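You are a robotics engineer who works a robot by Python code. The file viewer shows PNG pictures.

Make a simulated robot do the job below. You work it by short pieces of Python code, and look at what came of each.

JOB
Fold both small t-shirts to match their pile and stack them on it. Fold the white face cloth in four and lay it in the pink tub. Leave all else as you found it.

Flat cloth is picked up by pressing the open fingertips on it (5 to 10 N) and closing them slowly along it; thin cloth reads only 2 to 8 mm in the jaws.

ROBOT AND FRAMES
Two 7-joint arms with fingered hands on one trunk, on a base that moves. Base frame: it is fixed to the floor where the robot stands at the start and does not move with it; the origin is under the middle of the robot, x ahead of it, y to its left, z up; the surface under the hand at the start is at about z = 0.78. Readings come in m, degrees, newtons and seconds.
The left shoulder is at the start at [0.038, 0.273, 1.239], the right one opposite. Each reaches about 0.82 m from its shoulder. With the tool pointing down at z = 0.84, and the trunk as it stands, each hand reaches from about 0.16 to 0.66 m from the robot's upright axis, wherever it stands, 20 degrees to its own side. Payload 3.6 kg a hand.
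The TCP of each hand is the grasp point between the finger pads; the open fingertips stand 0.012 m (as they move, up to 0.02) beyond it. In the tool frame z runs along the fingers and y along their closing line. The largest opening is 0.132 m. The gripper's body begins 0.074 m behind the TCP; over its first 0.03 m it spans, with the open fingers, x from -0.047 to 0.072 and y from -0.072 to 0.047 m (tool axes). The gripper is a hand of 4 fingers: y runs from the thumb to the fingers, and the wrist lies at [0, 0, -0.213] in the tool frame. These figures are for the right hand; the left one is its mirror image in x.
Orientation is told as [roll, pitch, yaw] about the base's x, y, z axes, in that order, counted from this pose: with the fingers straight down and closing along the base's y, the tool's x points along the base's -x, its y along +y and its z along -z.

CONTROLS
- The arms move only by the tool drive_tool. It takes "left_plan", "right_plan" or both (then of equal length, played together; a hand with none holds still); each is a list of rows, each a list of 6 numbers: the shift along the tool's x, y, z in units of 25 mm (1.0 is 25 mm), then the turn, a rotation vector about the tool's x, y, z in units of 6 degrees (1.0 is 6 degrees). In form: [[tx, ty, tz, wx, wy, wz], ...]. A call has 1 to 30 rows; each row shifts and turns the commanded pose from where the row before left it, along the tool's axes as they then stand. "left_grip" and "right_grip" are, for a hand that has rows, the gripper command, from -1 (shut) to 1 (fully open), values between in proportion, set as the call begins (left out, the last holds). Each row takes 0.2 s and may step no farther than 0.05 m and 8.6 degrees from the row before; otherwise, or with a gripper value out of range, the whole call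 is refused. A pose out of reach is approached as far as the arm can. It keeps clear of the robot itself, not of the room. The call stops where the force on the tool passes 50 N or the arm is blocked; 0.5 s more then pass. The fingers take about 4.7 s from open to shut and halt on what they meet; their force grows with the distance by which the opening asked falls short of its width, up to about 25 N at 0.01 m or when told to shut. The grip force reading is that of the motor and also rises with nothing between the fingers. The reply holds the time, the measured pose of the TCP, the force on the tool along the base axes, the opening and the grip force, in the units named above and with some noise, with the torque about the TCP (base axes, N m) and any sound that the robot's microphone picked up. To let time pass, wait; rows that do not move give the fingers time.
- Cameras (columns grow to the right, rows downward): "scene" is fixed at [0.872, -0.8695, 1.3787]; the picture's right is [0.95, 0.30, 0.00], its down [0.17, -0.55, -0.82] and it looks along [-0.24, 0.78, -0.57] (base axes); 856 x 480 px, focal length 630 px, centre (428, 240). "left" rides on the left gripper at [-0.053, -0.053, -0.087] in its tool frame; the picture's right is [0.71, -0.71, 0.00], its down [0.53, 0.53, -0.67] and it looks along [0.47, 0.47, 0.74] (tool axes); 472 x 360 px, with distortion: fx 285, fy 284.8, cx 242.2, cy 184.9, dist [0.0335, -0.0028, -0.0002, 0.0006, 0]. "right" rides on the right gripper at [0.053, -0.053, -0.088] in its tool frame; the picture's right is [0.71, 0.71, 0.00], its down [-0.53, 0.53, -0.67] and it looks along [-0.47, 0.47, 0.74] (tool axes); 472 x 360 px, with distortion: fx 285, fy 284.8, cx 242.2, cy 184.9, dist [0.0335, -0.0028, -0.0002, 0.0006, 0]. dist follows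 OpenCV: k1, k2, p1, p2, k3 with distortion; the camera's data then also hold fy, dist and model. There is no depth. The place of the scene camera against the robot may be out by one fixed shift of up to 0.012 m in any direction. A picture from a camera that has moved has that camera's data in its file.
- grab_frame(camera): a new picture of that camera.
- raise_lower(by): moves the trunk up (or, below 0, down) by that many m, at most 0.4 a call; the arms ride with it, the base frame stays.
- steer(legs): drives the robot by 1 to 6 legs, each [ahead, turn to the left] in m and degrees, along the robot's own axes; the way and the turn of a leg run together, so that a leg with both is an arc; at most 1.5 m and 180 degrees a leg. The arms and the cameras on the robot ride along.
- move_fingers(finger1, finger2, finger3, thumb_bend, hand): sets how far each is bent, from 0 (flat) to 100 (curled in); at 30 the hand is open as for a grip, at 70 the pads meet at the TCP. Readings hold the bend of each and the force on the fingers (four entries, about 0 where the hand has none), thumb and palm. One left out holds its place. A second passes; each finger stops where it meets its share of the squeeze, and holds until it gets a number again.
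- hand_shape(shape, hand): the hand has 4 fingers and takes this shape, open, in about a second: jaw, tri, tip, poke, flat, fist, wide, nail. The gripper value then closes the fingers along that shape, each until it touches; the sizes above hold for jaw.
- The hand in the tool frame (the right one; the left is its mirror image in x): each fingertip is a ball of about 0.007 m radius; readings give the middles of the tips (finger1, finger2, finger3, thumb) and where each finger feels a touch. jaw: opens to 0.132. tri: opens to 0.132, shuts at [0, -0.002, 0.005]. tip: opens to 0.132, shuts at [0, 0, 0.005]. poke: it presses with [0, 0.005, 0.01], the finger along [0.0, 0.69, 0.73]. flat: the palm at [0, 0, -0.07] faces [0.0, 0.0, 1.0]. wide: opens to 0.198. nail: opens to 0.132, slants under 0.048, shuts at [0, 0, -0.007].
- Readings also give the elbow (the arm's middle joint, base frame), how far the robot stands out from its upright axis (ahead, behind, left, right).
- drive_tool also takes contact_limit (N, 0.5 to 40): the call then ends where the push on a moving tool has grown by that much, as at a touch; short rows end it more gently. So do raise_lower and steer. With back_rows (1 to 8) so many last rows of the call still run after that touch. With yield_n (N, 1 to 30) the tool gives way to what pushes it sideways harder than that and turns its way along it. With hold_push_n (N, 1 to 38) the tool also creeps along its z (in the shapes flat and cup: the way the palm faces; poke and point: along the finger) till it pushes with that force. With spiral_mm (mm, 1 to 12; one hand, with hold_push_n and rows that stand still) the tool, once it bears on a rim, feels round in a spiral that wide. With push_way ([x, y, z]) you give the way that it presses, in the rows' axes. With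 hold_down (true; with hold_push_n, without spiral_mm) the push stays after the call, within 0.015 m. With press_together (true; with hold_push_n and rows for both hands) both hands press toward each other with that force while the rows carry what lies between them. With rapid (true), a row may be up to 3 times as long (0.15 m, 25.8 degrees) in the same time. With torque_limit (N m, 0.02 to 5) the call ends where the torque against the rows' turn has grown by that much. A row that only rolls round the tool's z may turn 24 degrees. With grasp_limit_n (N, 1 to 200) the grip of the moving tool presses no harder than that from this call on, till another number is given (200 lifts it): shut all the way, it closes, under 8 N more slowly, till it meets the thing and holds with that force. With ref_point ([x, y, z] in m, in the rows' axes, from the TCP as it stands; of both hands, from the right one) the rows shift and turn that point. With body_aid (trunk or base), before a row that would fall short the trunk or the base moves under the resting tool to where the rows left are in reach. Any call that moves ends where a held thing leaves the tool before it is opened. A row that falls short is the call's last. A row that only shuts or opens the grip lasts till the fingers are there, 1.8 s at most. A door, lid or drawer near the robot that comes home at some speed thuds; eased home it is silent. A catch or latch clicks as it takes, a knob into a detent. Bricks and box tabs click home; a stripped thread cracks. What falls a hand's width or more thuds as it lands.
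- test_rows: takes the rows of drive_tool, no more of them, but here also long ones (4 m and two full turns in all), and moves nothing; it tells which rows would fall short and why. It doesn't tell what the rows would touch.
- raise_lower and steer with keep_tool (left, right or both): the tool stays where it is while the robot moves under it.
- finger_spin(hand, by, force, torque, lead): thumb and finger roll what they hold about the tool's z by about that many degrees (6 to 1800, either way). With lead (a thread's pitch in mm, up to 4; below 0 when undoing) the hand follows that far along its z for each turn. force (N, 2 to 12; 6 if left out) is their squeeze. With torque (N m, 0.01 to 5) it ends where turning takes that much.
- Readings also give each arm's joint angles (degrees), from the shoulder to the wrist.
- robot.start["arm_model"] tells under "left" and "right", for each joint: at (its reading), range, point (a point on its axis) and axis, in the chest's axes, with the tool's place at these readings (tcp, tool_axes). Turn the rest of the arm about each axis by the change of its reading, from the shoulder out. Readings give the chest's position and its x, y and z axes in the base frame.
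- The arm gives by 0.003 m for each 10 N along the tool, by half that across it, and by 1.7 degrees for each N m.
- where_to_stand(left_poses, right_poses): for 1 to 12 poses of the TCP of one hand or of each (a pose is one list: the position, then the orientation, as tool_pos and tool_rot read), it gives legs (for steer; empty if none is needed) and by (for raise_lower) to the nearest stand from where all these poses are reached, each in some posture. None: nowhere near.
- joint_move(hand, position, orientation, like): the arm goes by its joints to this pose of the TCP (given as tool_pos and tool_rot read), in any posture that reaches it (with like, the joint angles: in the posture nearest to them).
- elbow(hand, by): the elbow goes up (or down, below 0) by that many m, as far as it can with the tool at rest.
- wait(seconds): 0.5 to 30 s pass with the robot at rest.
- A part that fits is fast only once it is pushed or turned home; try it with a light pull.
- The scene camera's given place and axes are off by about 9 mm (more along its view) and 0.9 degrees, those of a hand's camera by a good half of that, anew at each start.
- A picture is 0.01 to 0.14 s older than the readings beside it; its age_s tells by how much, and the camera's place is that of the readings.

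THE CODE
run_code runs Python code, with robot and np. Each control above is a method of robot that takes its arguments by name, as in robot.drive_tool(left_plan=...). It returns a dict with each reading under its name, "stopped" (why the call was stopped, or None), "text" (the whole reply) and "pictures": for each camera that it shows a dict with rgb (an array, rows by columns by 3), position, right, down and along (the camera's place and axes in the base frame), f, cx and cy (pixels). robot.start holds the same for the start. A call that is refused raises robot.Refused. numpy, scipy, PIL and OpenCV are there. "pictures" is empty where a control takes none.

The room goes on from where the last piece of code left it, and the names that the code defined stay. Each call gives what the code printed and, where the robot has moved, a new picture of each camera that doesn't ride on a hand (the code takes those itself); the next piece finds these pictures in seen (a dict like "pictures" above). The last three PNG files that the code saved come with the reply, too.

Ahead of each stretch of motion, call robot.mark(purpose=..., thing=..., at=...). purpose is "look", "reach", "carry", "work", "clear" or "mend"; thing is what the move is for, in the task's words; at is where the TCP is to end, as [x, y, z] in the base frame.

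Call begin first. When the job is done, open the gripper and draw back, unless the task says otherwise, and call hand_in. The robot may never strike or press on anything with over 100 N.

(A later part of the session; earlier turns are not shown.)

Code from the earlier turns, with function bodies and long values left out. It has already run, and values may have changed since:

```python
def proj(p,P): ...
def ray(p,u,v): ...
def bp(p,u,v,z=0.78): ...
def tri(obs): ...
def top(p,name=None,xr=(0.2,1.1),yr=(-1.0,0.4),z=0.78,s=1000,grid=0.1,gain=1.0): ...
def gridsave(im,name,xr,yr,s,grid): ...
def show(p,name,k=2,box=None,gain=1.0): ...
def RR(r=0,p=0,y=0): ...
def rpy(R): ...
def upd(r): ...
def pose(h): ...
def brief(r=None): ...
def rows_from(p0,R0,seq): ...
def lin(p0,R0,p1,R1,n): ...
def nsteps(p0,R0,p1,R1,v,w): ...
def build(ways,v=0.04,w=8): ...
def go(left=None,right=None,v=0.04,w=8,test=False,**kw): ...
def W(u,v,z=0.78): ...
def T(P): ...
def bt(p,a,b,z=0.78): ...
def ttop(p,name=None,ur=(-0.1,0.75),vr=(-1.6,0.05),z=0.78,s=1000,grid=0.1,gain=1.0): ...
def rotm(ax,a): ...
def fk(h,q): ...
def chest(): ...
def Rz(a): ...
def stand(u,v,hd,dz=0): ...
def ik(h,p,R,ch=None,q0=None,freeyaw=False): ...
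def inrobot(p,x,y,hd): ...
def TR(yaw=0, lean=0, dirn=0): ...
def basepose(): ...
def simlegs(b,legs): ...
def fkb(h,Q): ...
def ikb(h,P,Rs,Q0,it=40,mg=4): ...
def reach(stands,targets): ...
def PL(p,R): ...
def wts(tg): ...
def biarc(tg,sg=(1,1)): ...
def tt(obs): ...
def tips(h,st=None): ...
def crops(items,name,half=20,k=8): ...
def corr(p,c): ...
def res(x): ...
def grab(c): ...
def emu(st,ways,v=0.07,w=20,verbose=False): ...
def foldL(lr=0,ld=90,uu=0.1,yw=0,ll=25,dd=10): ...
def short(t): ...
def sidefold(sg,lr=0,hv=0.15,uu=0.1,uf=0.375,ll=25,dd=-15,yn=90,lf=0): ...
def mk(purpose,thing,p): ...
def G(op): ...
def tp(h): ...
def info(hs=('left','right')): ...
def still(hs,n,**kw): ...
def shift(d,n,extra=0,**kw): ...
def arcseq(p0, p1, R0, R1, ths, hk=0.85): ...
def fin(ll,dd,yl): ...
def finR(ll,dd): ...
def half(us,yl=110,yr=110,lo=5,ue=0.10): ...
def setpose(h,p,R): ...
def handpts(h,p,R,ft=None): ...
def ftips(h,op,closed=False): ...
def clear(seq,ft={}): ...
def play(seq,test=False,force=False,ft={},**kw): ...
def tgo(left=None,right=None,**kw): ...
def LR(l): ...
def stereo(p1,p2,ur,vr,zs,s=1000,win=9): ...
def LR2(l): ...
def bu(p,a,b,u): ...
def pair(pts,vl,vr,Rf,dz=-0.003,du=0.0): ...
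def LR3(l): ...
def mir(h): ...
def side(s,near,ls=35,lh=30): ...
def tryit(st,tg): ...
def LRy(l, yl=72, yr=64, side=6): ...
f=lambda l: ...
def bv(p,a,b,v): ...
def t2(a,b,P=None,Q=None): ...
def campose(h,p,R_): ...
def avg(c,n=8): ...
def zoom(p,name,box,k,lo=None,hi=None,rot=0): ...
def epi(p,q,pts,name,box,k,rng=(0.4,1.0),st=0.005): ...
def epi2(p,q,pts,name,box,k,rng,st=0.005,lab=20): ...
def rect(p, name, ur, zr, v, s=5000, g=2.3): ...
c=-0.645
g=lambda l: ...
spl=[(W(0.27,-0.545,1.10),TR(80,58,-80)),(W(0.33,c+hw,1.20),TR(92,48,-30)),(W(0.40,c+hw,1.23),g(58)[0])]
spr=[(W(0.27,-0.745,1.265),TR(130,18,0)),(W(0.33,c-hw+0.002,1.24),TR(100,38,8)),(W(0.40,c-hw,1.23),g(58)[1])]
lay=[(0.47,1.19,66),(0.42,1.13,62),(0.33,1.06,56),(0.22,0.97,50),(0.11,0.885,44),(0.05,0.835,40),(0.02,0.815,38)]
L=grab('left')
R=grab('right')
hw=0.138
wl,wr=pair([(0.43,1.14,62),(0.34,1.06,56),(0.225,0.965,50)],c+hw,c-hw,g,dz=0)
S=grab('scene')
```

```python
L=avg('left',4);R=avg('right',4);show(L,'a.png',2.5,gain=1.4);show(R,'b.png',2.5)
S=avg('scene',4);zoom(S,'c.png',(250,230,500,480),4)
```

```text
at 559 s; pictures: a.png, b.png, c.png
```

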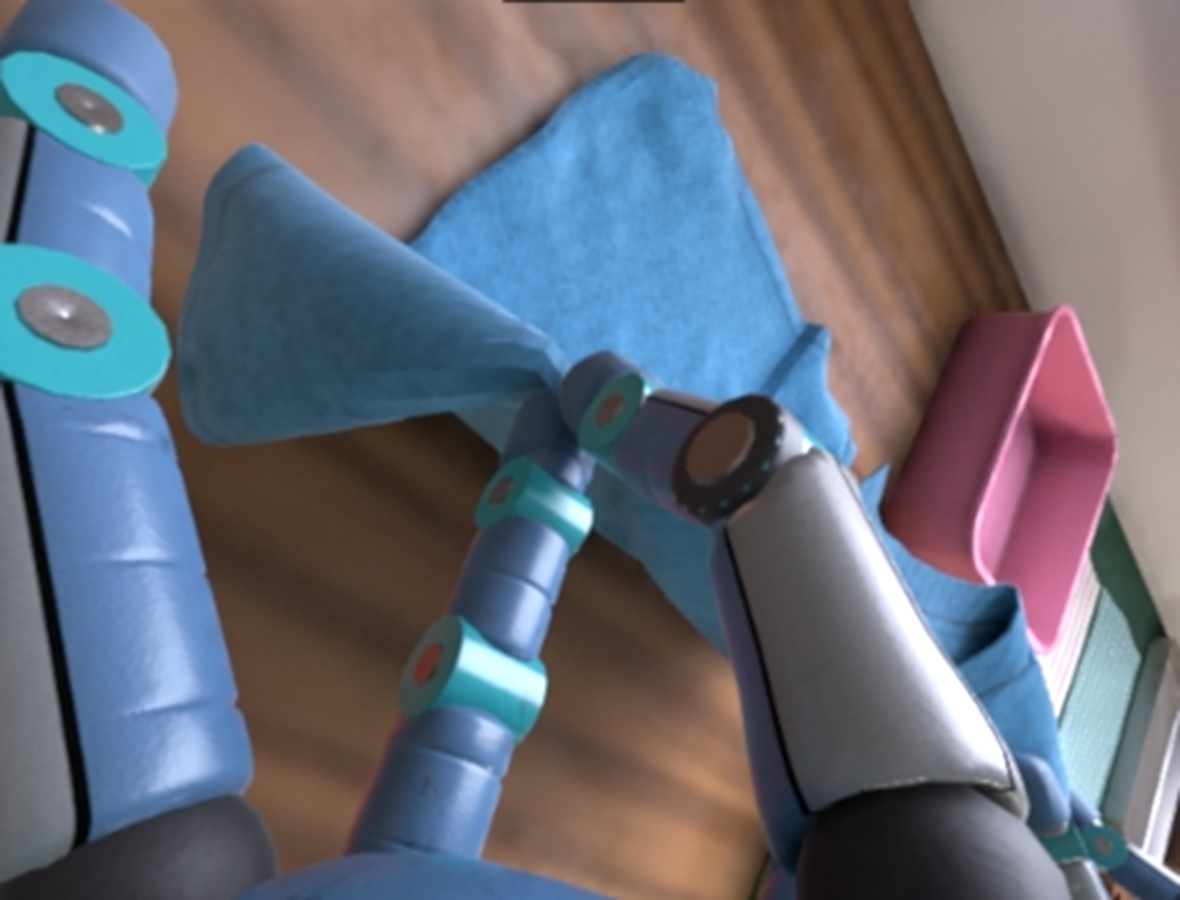

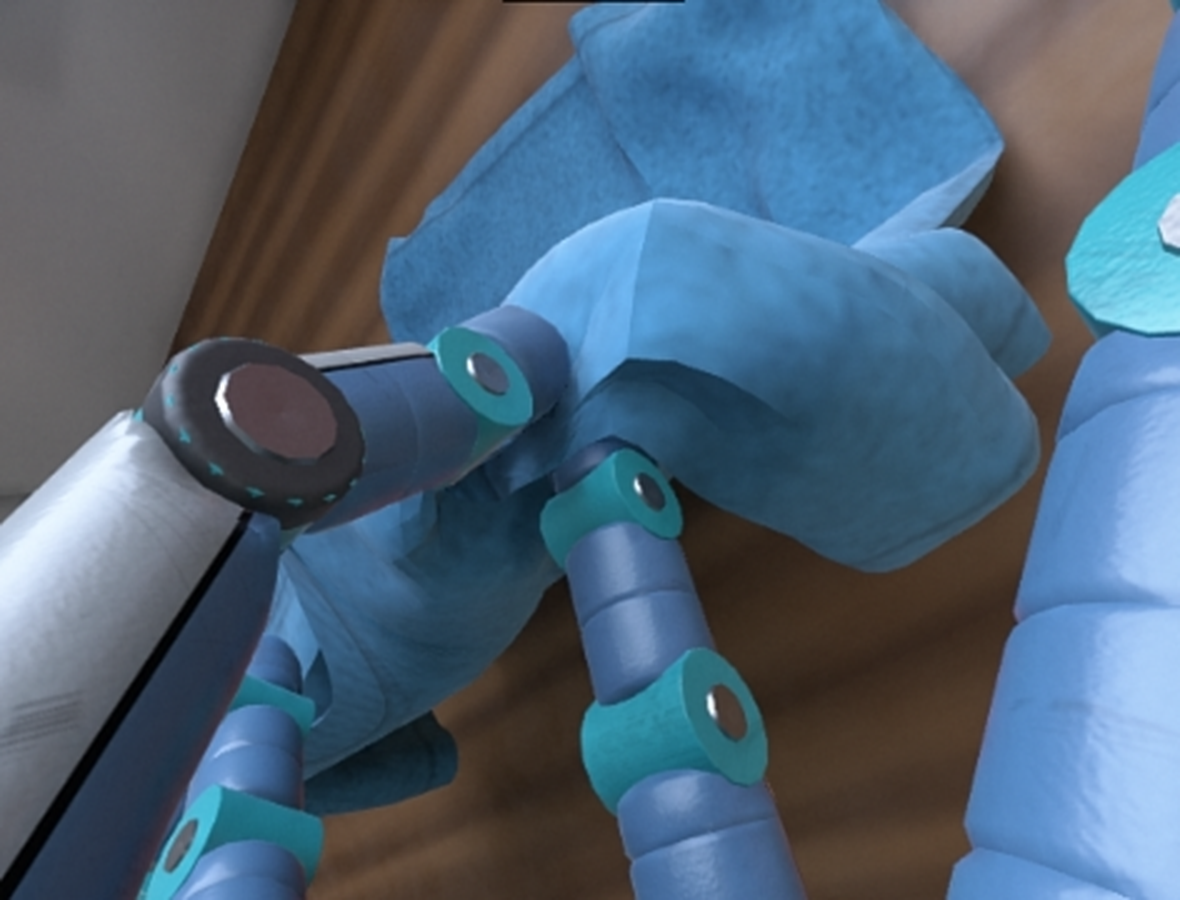

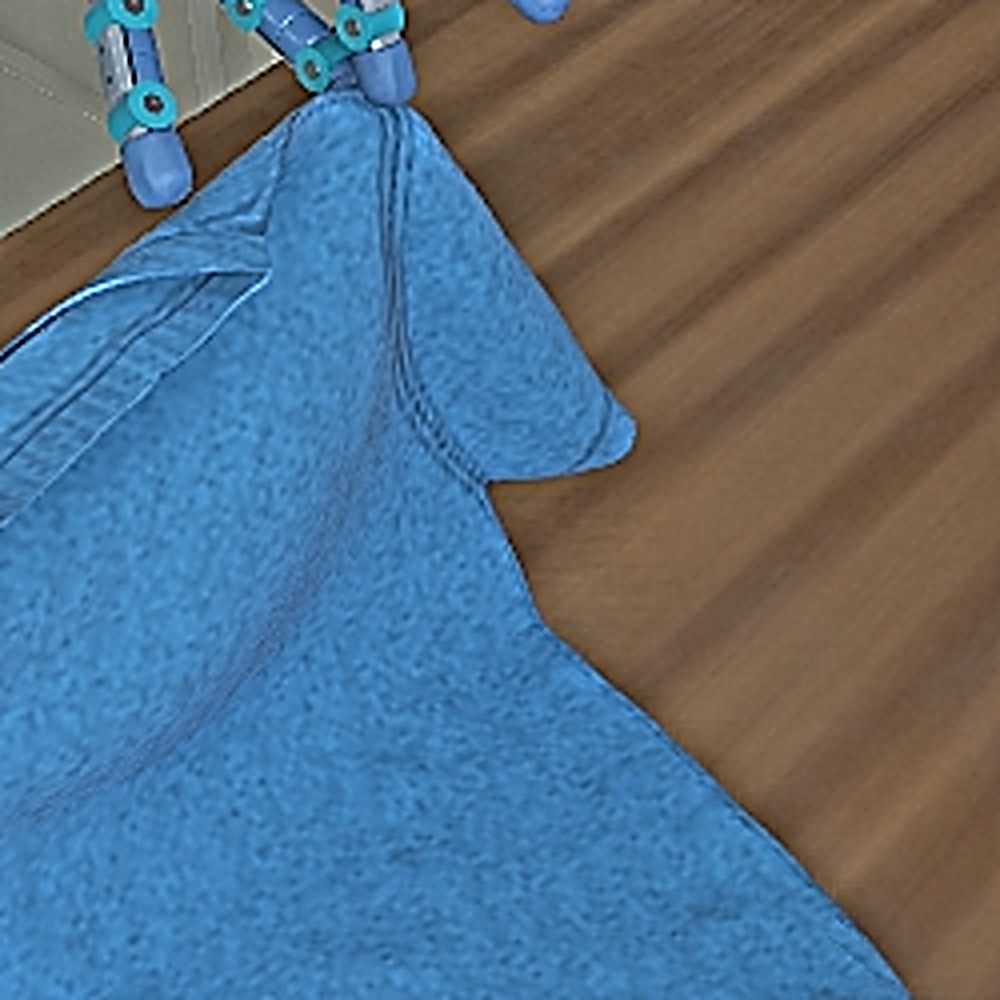

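```python
ttop(L,'a.png',ur=(0.15,0.6),vr=(-0.9,-0.4),z=0.787,s=2000,grid=0.05,gain=1.4)
ttop(R,'b.png',ur=(0.15,0.6),vr=(-0.9,-0.4),z=0.787,s=2000,grid=0.05,gain=1.1)
print([bt(L,a/2.5,b/2.5,0.787) for a,b in [(660,55),(715,85),(830,330),(855,455),(415,240)]])
print([bt(R,a/2.5,b/2.5,0.787) for a,b in [(390,240),(578,20),(1002,145)]])
```

```text
[array([ 0.4716, -0.5581,  0.787 ]), array([ 0.4933, -0.5925,  0.787 ]), array([ 0.47  , -0.7617,  0.787 ]), array([ 0.4262, -0.8453,  0.787 ]), array([ 0.3105, -0.5163,  0.787 ])]
[array([ 0.4765, -0.5896,  0.787 ]), array([ 0.4443, -0.7532,  0.787 ]), array([ 0.2756, -0.8356,  0.787 ])]
at 559 s; pictures: a.png, b.png
```

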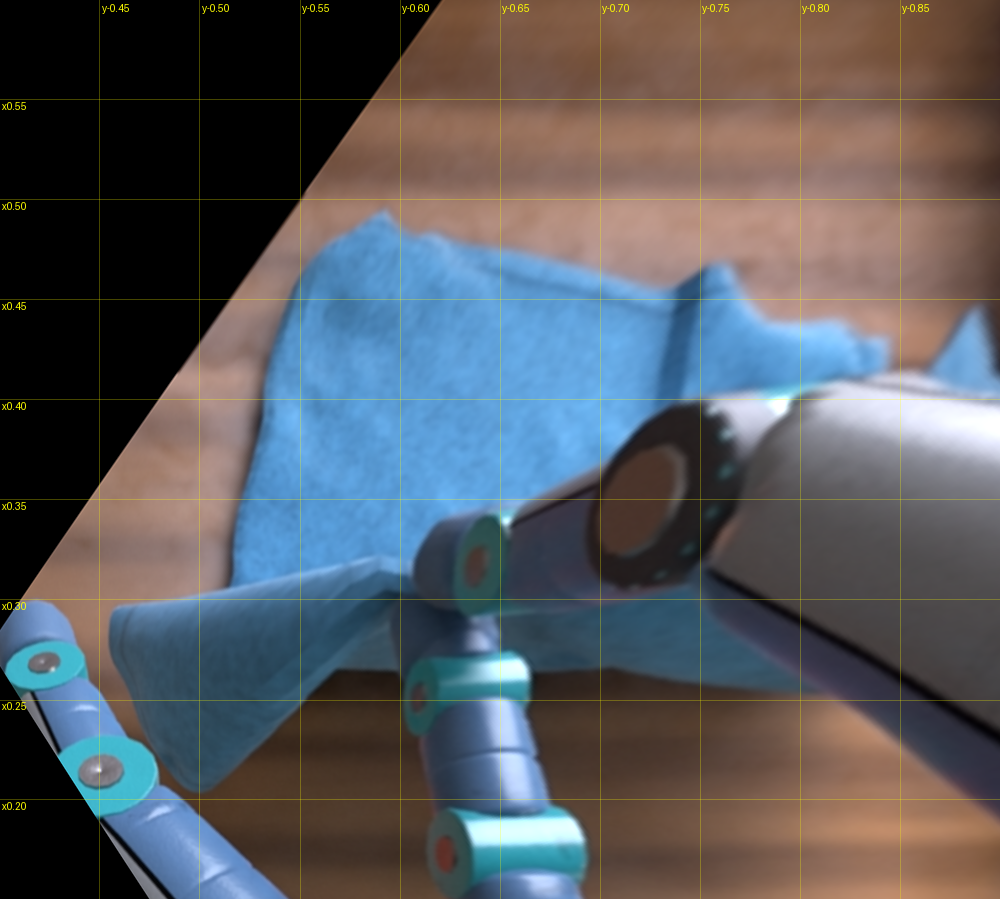

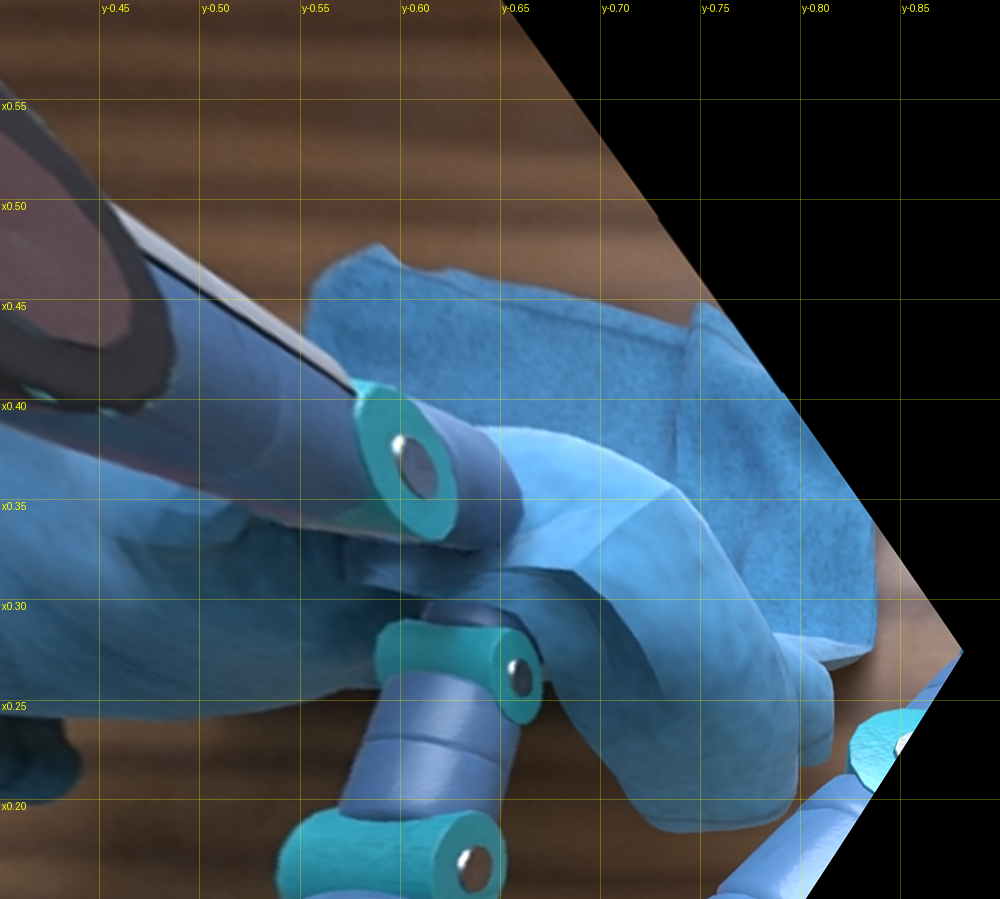

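```python
mk('mend','blue t-shirt',W(0.45,c+hw,1.24))
def pr(pts,vl=c+0.134,vr=c-0.139):
    return [(W(u,vl,z),g(l)[0]) for u,z,l,du,dz in pts],[(W(u+du,vr,z+dz),g(l)[1]) for u,z,l,du,dz in pts]
wl,wr=pr([(0.32,1.075,55,0.005,-0.02),(0.40,1.18,60,0,-0.035),(0.455,1.245,63,0,-0.04)])
r=tgo(left=wl,right=wr,v=0.026,w=5);info()
r=upd(robot.wait(seconds=0.5))
L=avg('left',2);R=avg('right',2);show(L,'a.png',2.5,gain=1.4);show(R,'b.png',2.5)
```

```text
clear hands 0.104 lowL 0.947 lowR 0.947 wall 0.410 back 0.218
left [ 0.4569 -0.5105  1.2439] F [-0.2, 0.1, -0.5] gap 0.0 gf 25.2 ff [0.1, 0.0, 0.0, 0.0, 0.1, 0.1] j [ 108   42  -70   67 -119   62   61]
right [ 0.4567 -0.7845  1.2035] F [-2.8, 2.4, -2.9] gap 0.0 gf 24.8 ff [0.0, 0.0, 0.1, 0.1, 0.0, 0.1] j [ 120   48  -99   78 -113   51   80]
at 565 s; pictures: scene, a.png, b.png
```

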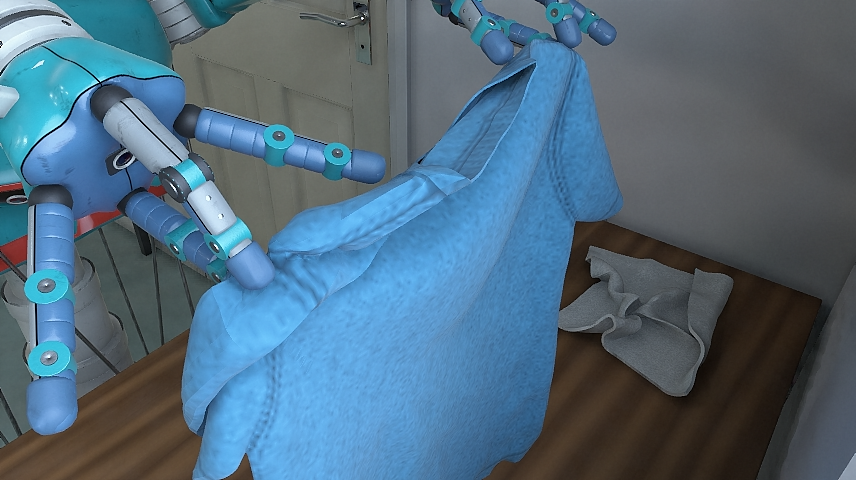

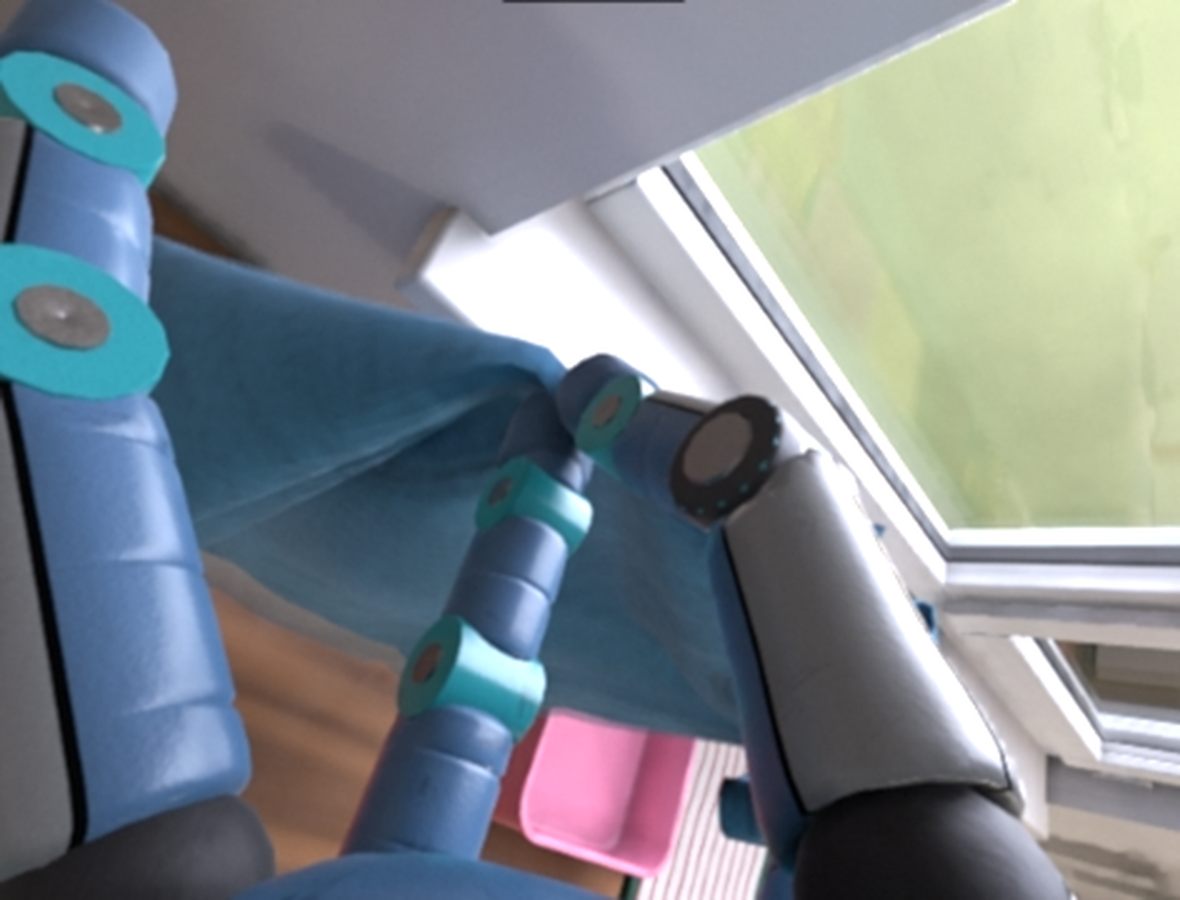

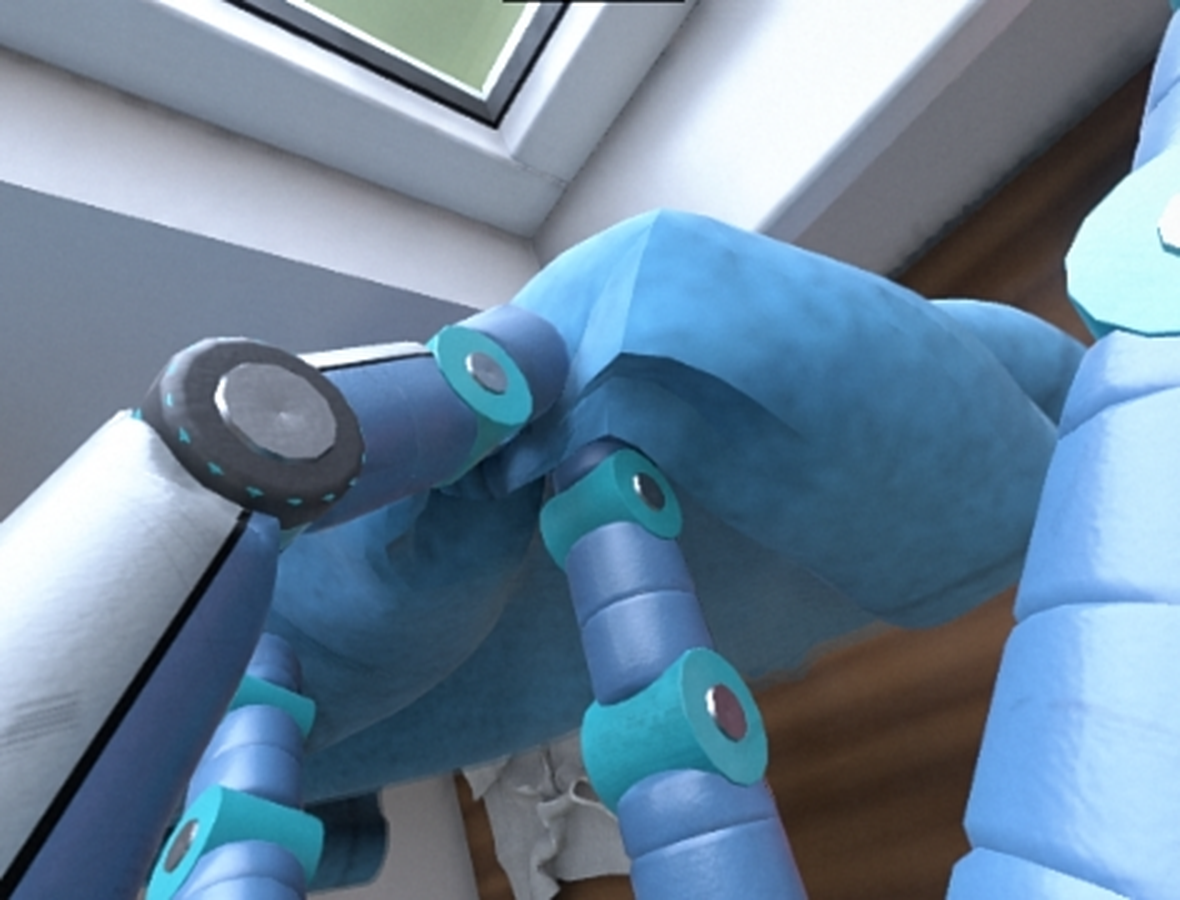

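```python
S=avg('scene',2);print([bu(S,520,460,u) for u in (0.40,0.43,0.46)])
mk('carry','blue t-shirt',W(0.02,c+0.134,0.815))
wl,wr=pr([(0.452,1.205,63,0,-0.04),(0.405,1.145,61,0,-0.04),(0.32,1.07,56,0.004,-0.037),(0.205,0.975,50,0.012,-0.03)])
r=tgo(left=wl,right=wr,v=0.02,w=5);info()
L=avg('left',2);R=avg('right',2)
ttop(L,'a.png',ur=(0.15,0.6),vr=(-0.9,-0.4),z=0.787,s=2000,grid=0.05,gain=1.4)
ttop(R,'b.png',ur=(0.15,0.6),vr=(-0.9,-0.4),z=0.787,s=2000,grid=0.05,gain=1.1)
```

```text
[array([ 0.4  , -0.349,  0.553]), array([ 0.43 , -0.416,  0.653]), array([ 0.46 , -0.483,  0.752])]
clear hands 0.106 lowL 0.951 lowR 0.921 wall 0.412 back 0.216
left [ 0.2044 -0.5101  0.9754] F [-0.1, 0.2, -0.1] gap 0.0 gf 24.7 ff [0.0, 0.1, 0.0, 0.1, 0.1, 0.1] j [  87   56  -80  137 -141   85  110]
right [ 0.2175 -0.7847  0.9449] F [-2.6, 2.1, -2.5] gap 0.0 gf 24.8 ff [0.0, 0.0, 0.0, 0.0, 0.0, 0.0] j [ 106   50 -106  136 -143   78  132]
at 573 s; pictures: scene, a.png, b.png
```

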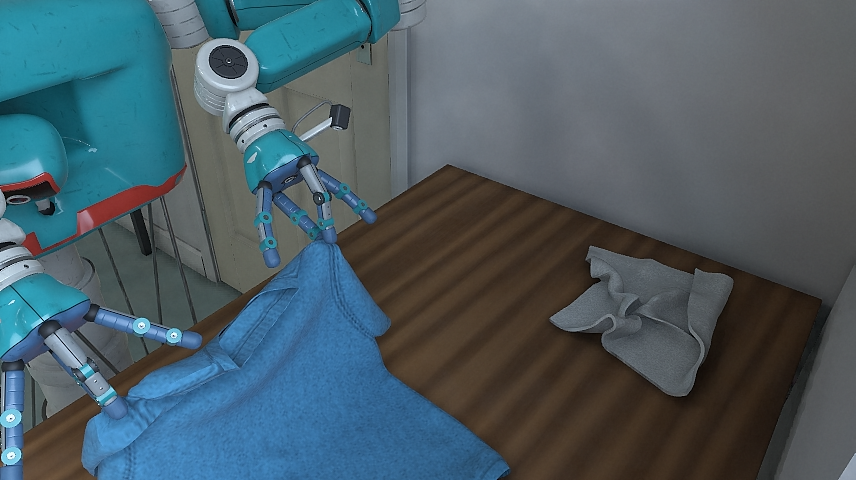

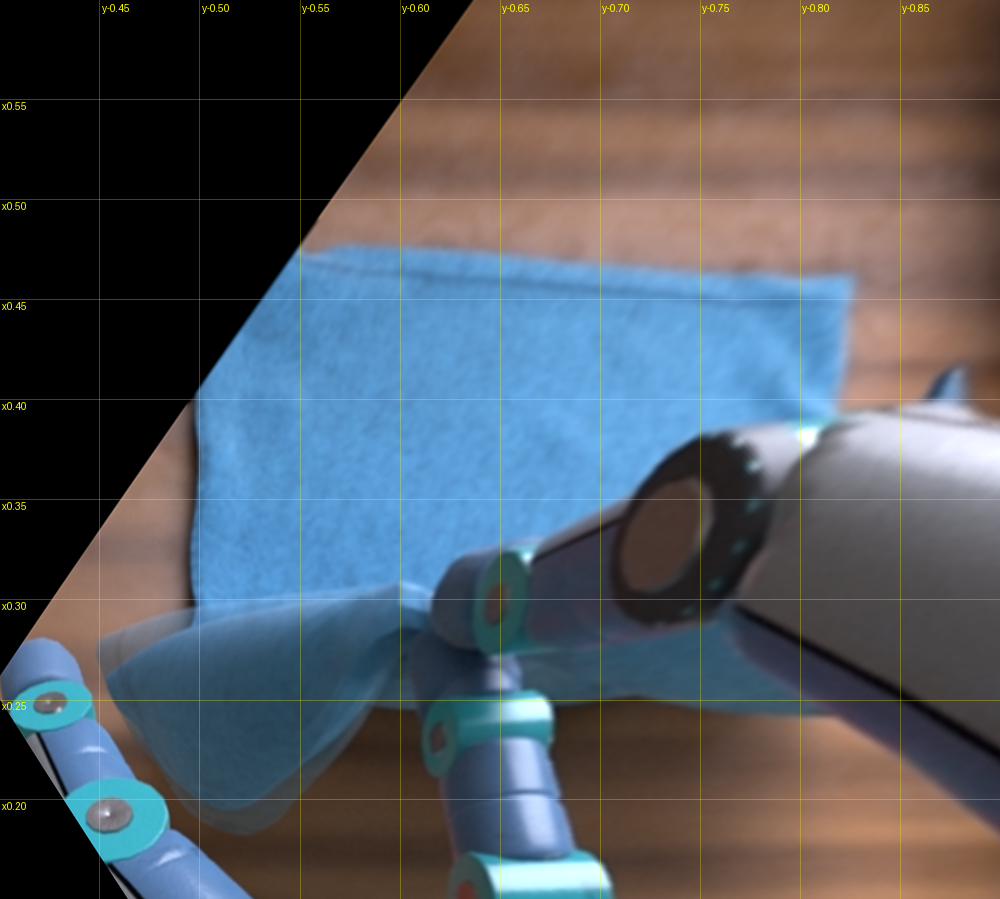

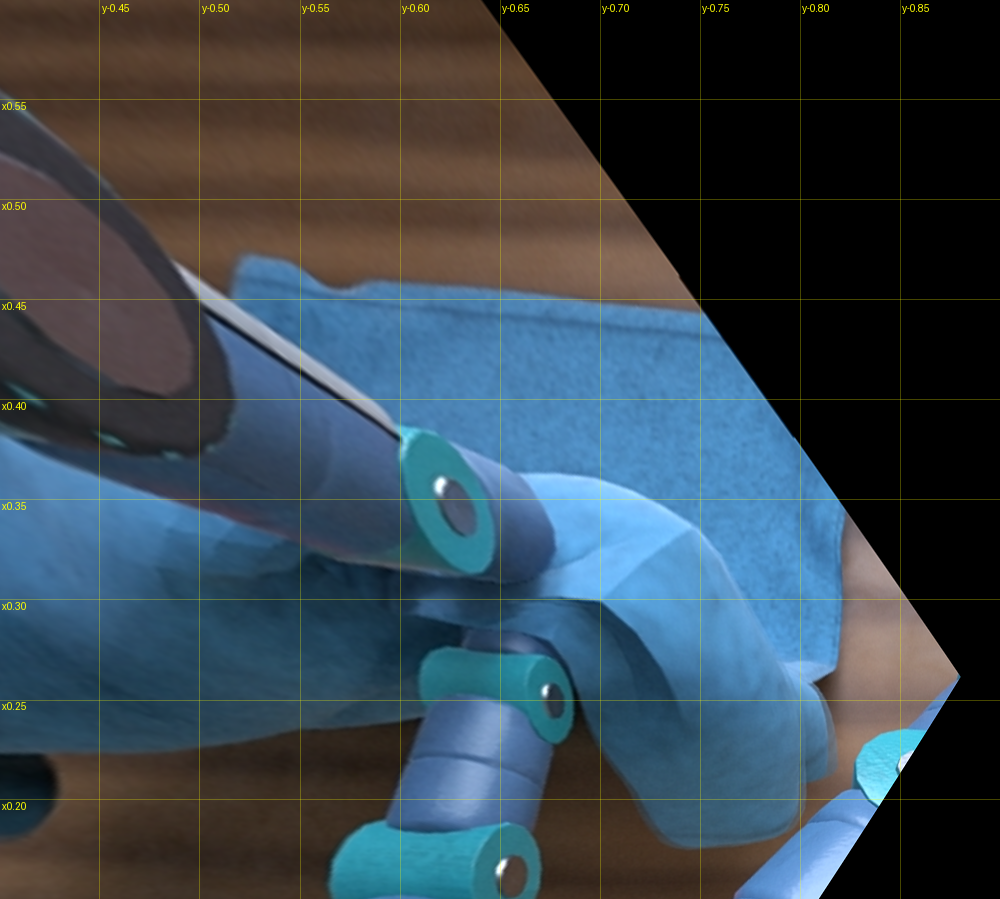

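```python
r=upd(robot.steer(legs=[[-0.09,0]]));print(r['stopped'],basepose());info()
c=-0.654
wl,wr=pr([(0.055,0.905,45,0.028,-0.018),(0.022,0.852,41,0.038,-0.008),(0.008,0.82,38,0.042,0.0)],c+0.134,c-0.138)
t=go(left=wl,right=wr,v=0.016,w=5,test=True)
if 'every row' in t['text']: r=go(left=wl,right=wr,v=0.016,w=5);info()
L=avg('left',2);R=avg('right',2);S=avg('scene',2)
show(L,'a.png',2,gain=1.3);show(R,'b.png',2)
ttop(S,'c.png',ur=(-0.06,0.5),vr=(-0.92,-0.38),z=0.787,s=1800,grid=0.05,gain=1.3)
```

```text
None [-0.34209055 -0.6709221   2.5       ]
left [ 0.1129 -0.5138  0.9765] F [-0.6, 0.3, -0.6] gap 0.0 gf 25.5 ff [0.0, 0.0, 0.1, 0.0, 0.0, 0.1] j [  87   56  -80  137 -141   85  110]
right [ 0.1256 -0.7891  0.946 ] F [-2.8, 2.1, -2.4] gap 0.0 gf 25.1 ff [0.0, 0.0, 0.0, 0.0, 0.0, 0.0] j [ 106   50 -106  136 -143   78  131]
clear hands 0.105 lowL 0.799 lowR 0.800 wall 0.417 back 0.550
every row is in reach
left fingertips at the last pose, as now bent (base frame): [[0.429, -0.214, 0.805], [0.406, -0.285, 0.809], [0.385, -0.355, 0.827], [0.413, -0.286, 0.817]]
right fingertips at the last pose, as now bent (base frame): [[0.316, -0.63, 0.807], [0.352, -0.552, 0.808], [0.383, -0.478, 0.831], [0.359, -0.557, 0.818]]
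left [ 0.0091 -0.5203  0.8193] F [-0.3, 0.3, 0.2] gap 0.0 gf 25.1 ff [0.0, 0.0, 0.1, 0.0, 0.1, 0.0] j [  70   45  -95  142 -158   91  121]
right [ 0.0513 -0.7923  0.8199] F [-2.2, 1.5, -1.7] gap 0.0 gf 25.1 ff [0.1, 0.0, 0.0, 0.0, 0.0, 0.0] j [  91   42 -112  136 -151   80  139]
at 581 s; pictures: scene, a.png, b.png, c.png
```

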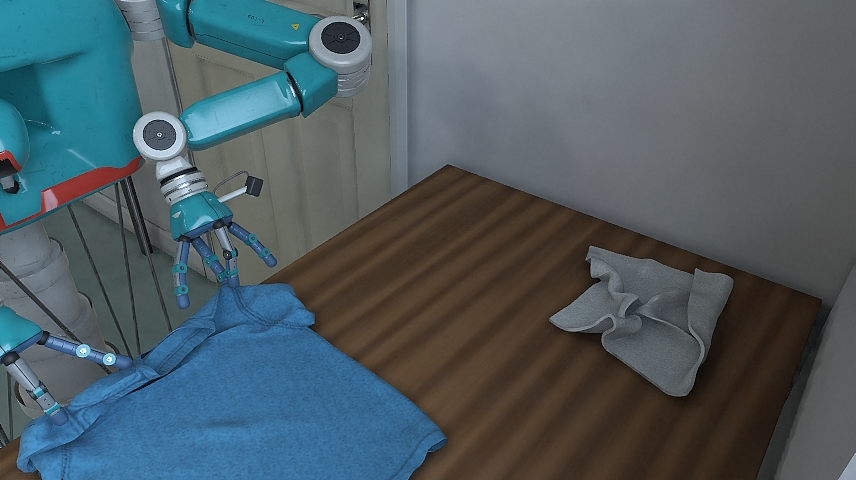

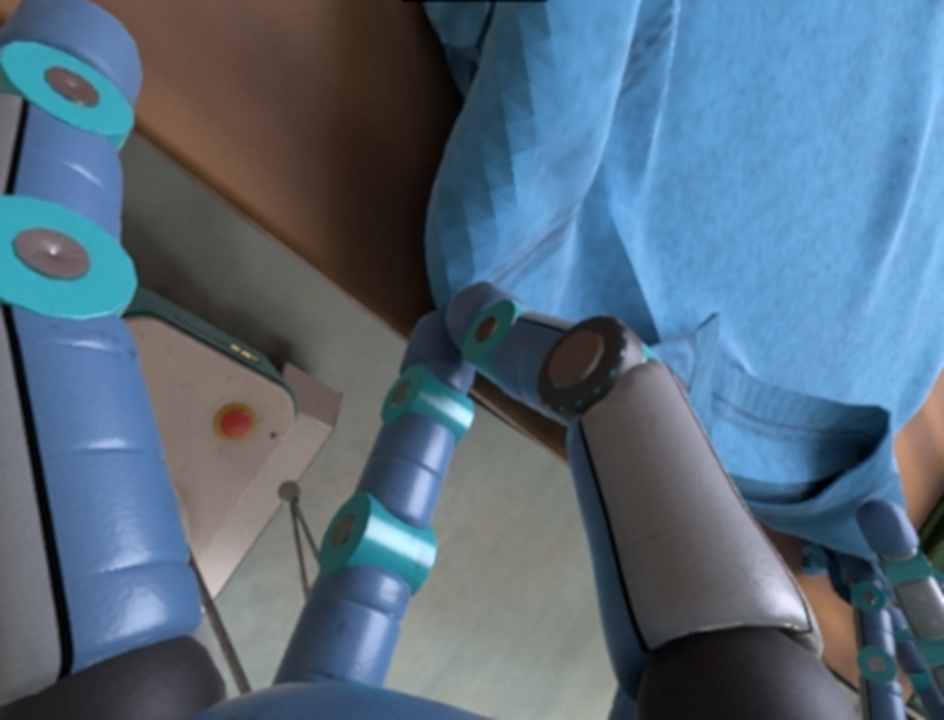

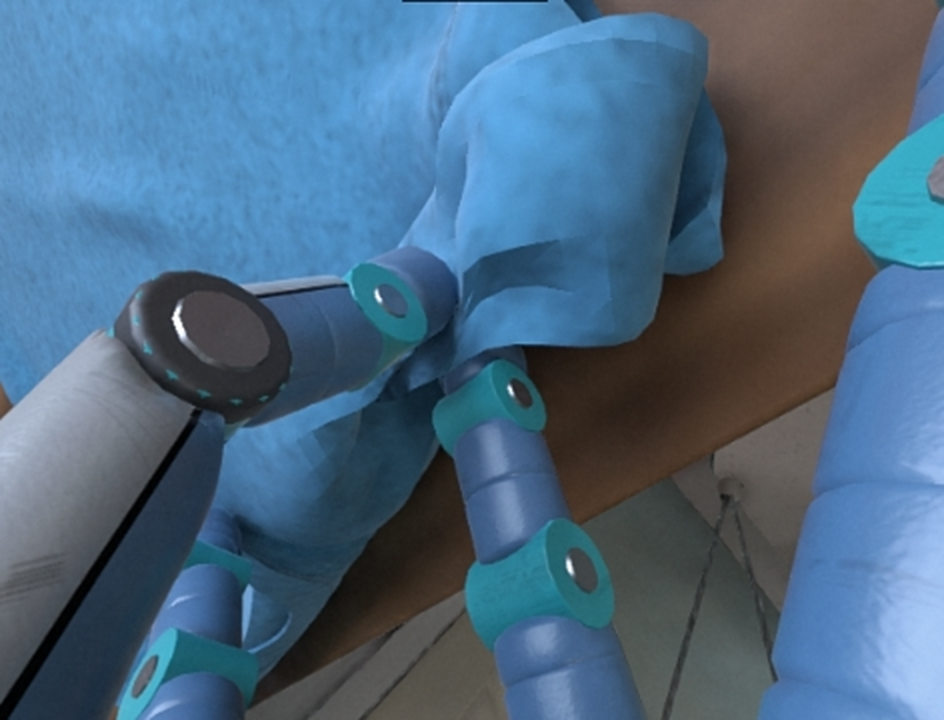

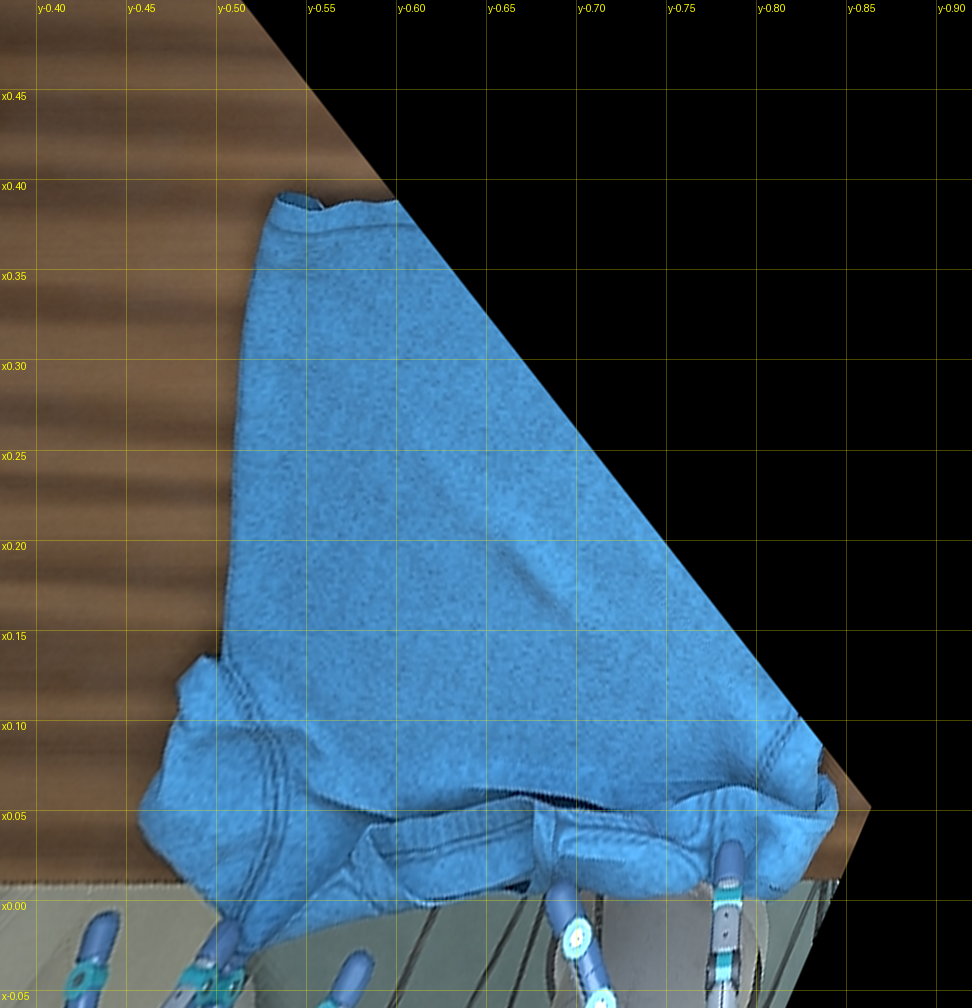

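```python
mk('clear','blue t-shirt',W(0.06,-0.53,0.92))
r=still(['left','right'],3,left_grip=G(0.026),right_grip=G(0.026))
wl=[(W(0.0,-0.518,0.845),g(34)[0]),(W(0.06,-0.52,0.92),TR(105,12,-15))]
wr=[(W(0.035,-0.792,0.84),g(35)[1]),(W(0.06,-0.80,0.92),TR(75,12,15))]
r=tgo(left=wl,right=wr,v=[0.014,0.03],w=7);info()
L=avg('left',2);R=avg('right',2);S=avg('scene',3)
show(L,'a.png',2,gain=1.3);show(R,'b.png',2)
ttop(S,'c.png',ur=(-0.06,0.5),vr=(-0.92,-0.38),z=0.787,s=1800,grid=0.05,gain=1.3)
```

```text
clear hands 0.074 lowL 0.800 lowR 0.799 wall 0.414 back 0.581
left [ 0.0587 -0.5198  0.9199] F [-0.3, 0.3, 0.1] gap 0.0272 gf 0.1 ff [0.0, 0.0, 0.1, 0.0, 0.0, 0.0] j [ 129   45 -126  123  -81   39  102]
right [ 0.0602 -0.8007  0.9192] F [-1.0, 0.4, -0.6] gap 0.0266 gf 0.0 ff [0.0, 0.0, 0.0, 0.0, 0.0, 0.1] j [ 107   56 -100  127  -93   62  110]
at 585 s; pictures: scene, a.png, b.png, c.png
```

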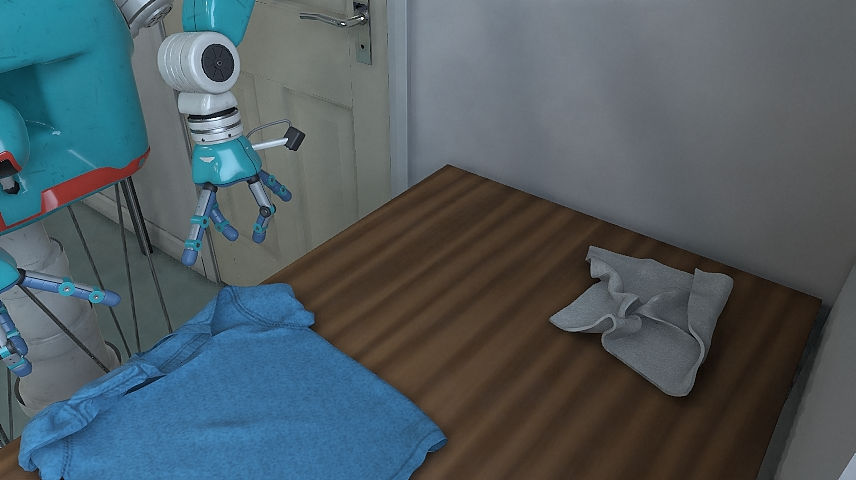

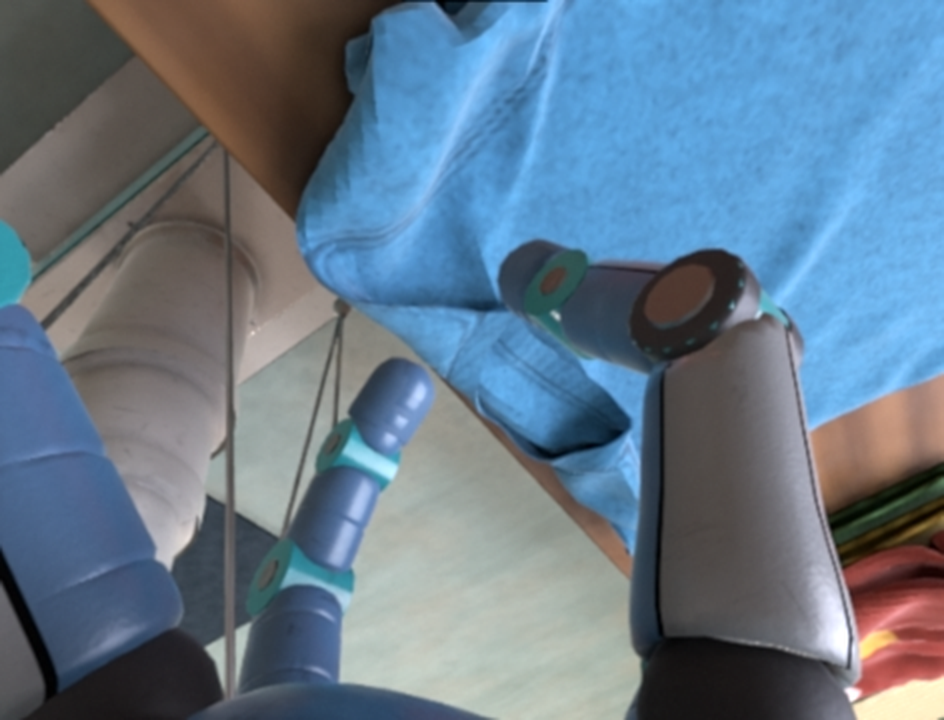

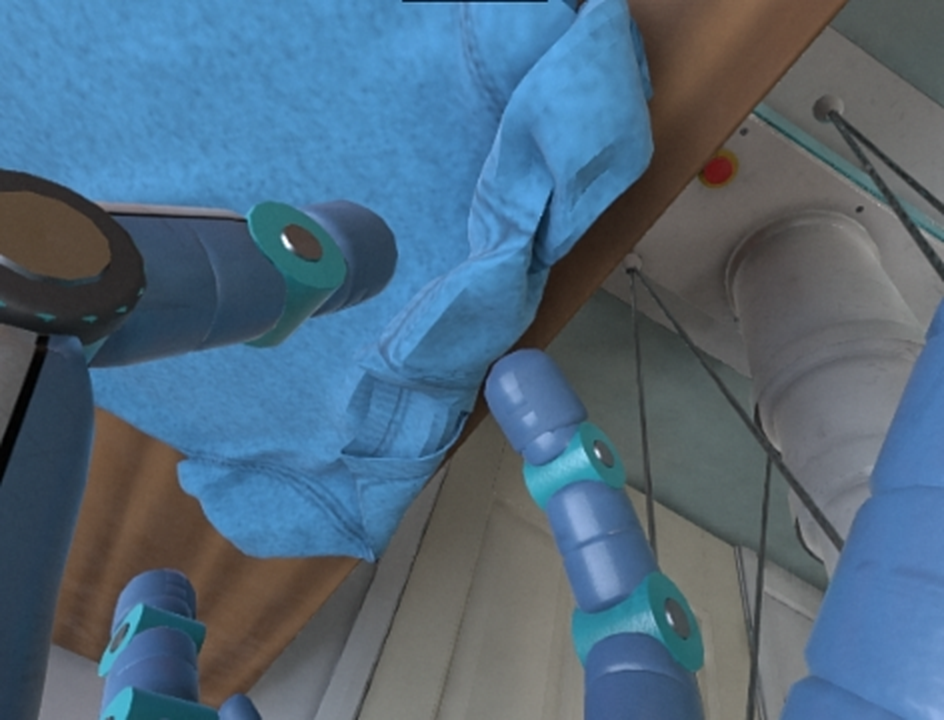

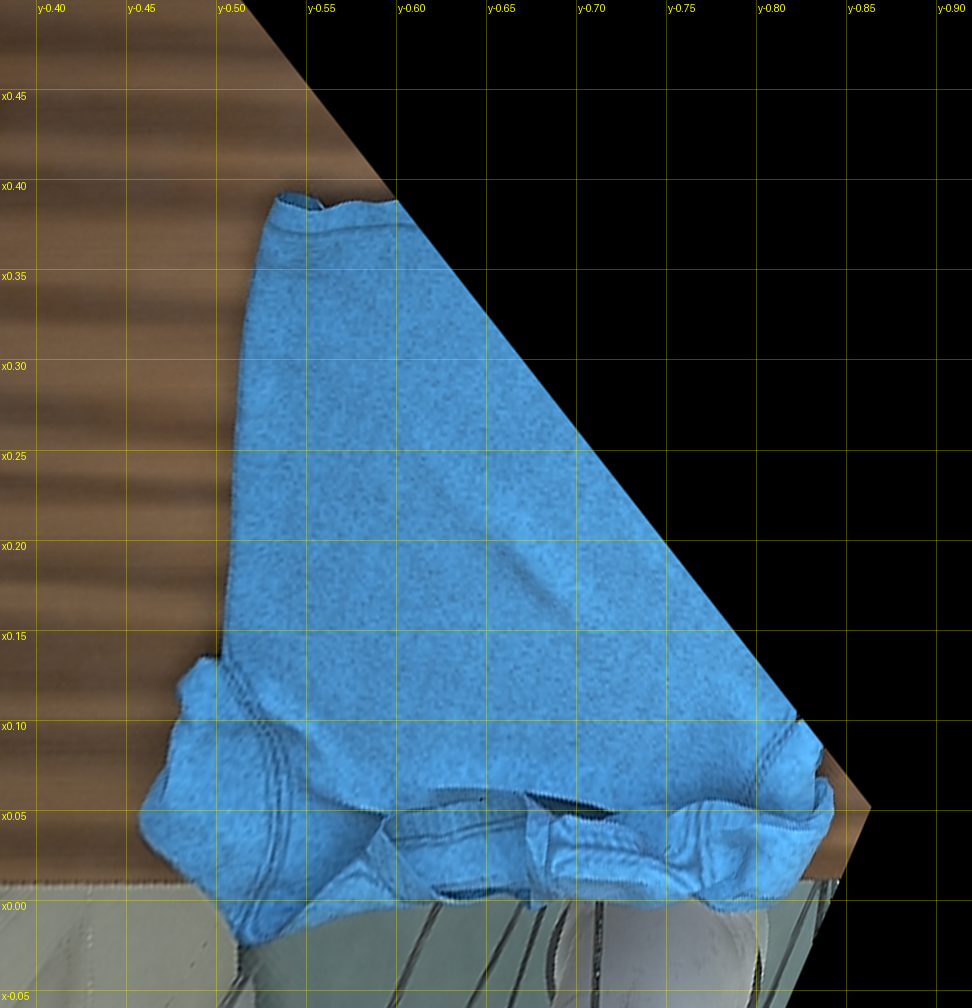

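```python
zoom(S,'a.png',(0,270,330,480),4)
print('neckB tip',tt([(S,213,333),(R,341/2,455/2),(L,514/2,313/2)]))
print('neckA tip',tt([(S,162,375),(R,358/2,365/2),(L,628/2,425/2)]))
print('shoulder A',tt([(S,88,427),(R,470/2,258/2)]))
print('shoulder B',tt([(S,222,289),(R,372/2,558/2),(L,320/2,280/2)]))
print('armpit B',tt([(S,314,321),(R,180/2,463/2)]))
ttop(R,'b.png',ur=(-0.03,0.2),vr=(-0.88,-0.6),z=0.80,s=4000,grid=0.025,gain=1.0)
ttop(L,'c.png',ur=(-0.03,0.2),vr=(-0.7,-0.44),z=0.80,s=4000,grid=0.025,gain=1.2)
```

```text
neckB tip (array([ 0.06 , -0.6  ,  0.803]), [[np.float64(-1.4), np.float64(1.0)], [np.float64(-2.0), np.float64(0.6)], [np.float64(-1.7), np.float64(-0.5)]])
neckA tip (array([ 0.079, -0.685,  0.816]), [[np.float64(-3.1), np.float64(-3.3)], [np.float64(-3.1), np.float64(-4.2)], [np.float64(-1.7), np.float64(-2.6)]])
shoulder A (array([ 0.063, -0.763,  0.801]), [[np.float64(5.5), np.float64(-11.9)], [np.float64(4.2), np.float64(-18.2)]])
shoulder B (array([ 0.007, -0.538,  0.811]), [[np.float64(2.3), np.float64(0.1)], [np.float64(1.3), np.float64(0.3)], [np.float64(1.2), np.float64(2.5)]])
armpit B (array([ 0.14 , -0.495,  0.791]), [[np.float64(0.1), np.float64(2.2)], [np.float64(-0.3), np.float64(2.4)]])
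at 585 s; pictures: a.png, b.png, c.png
```

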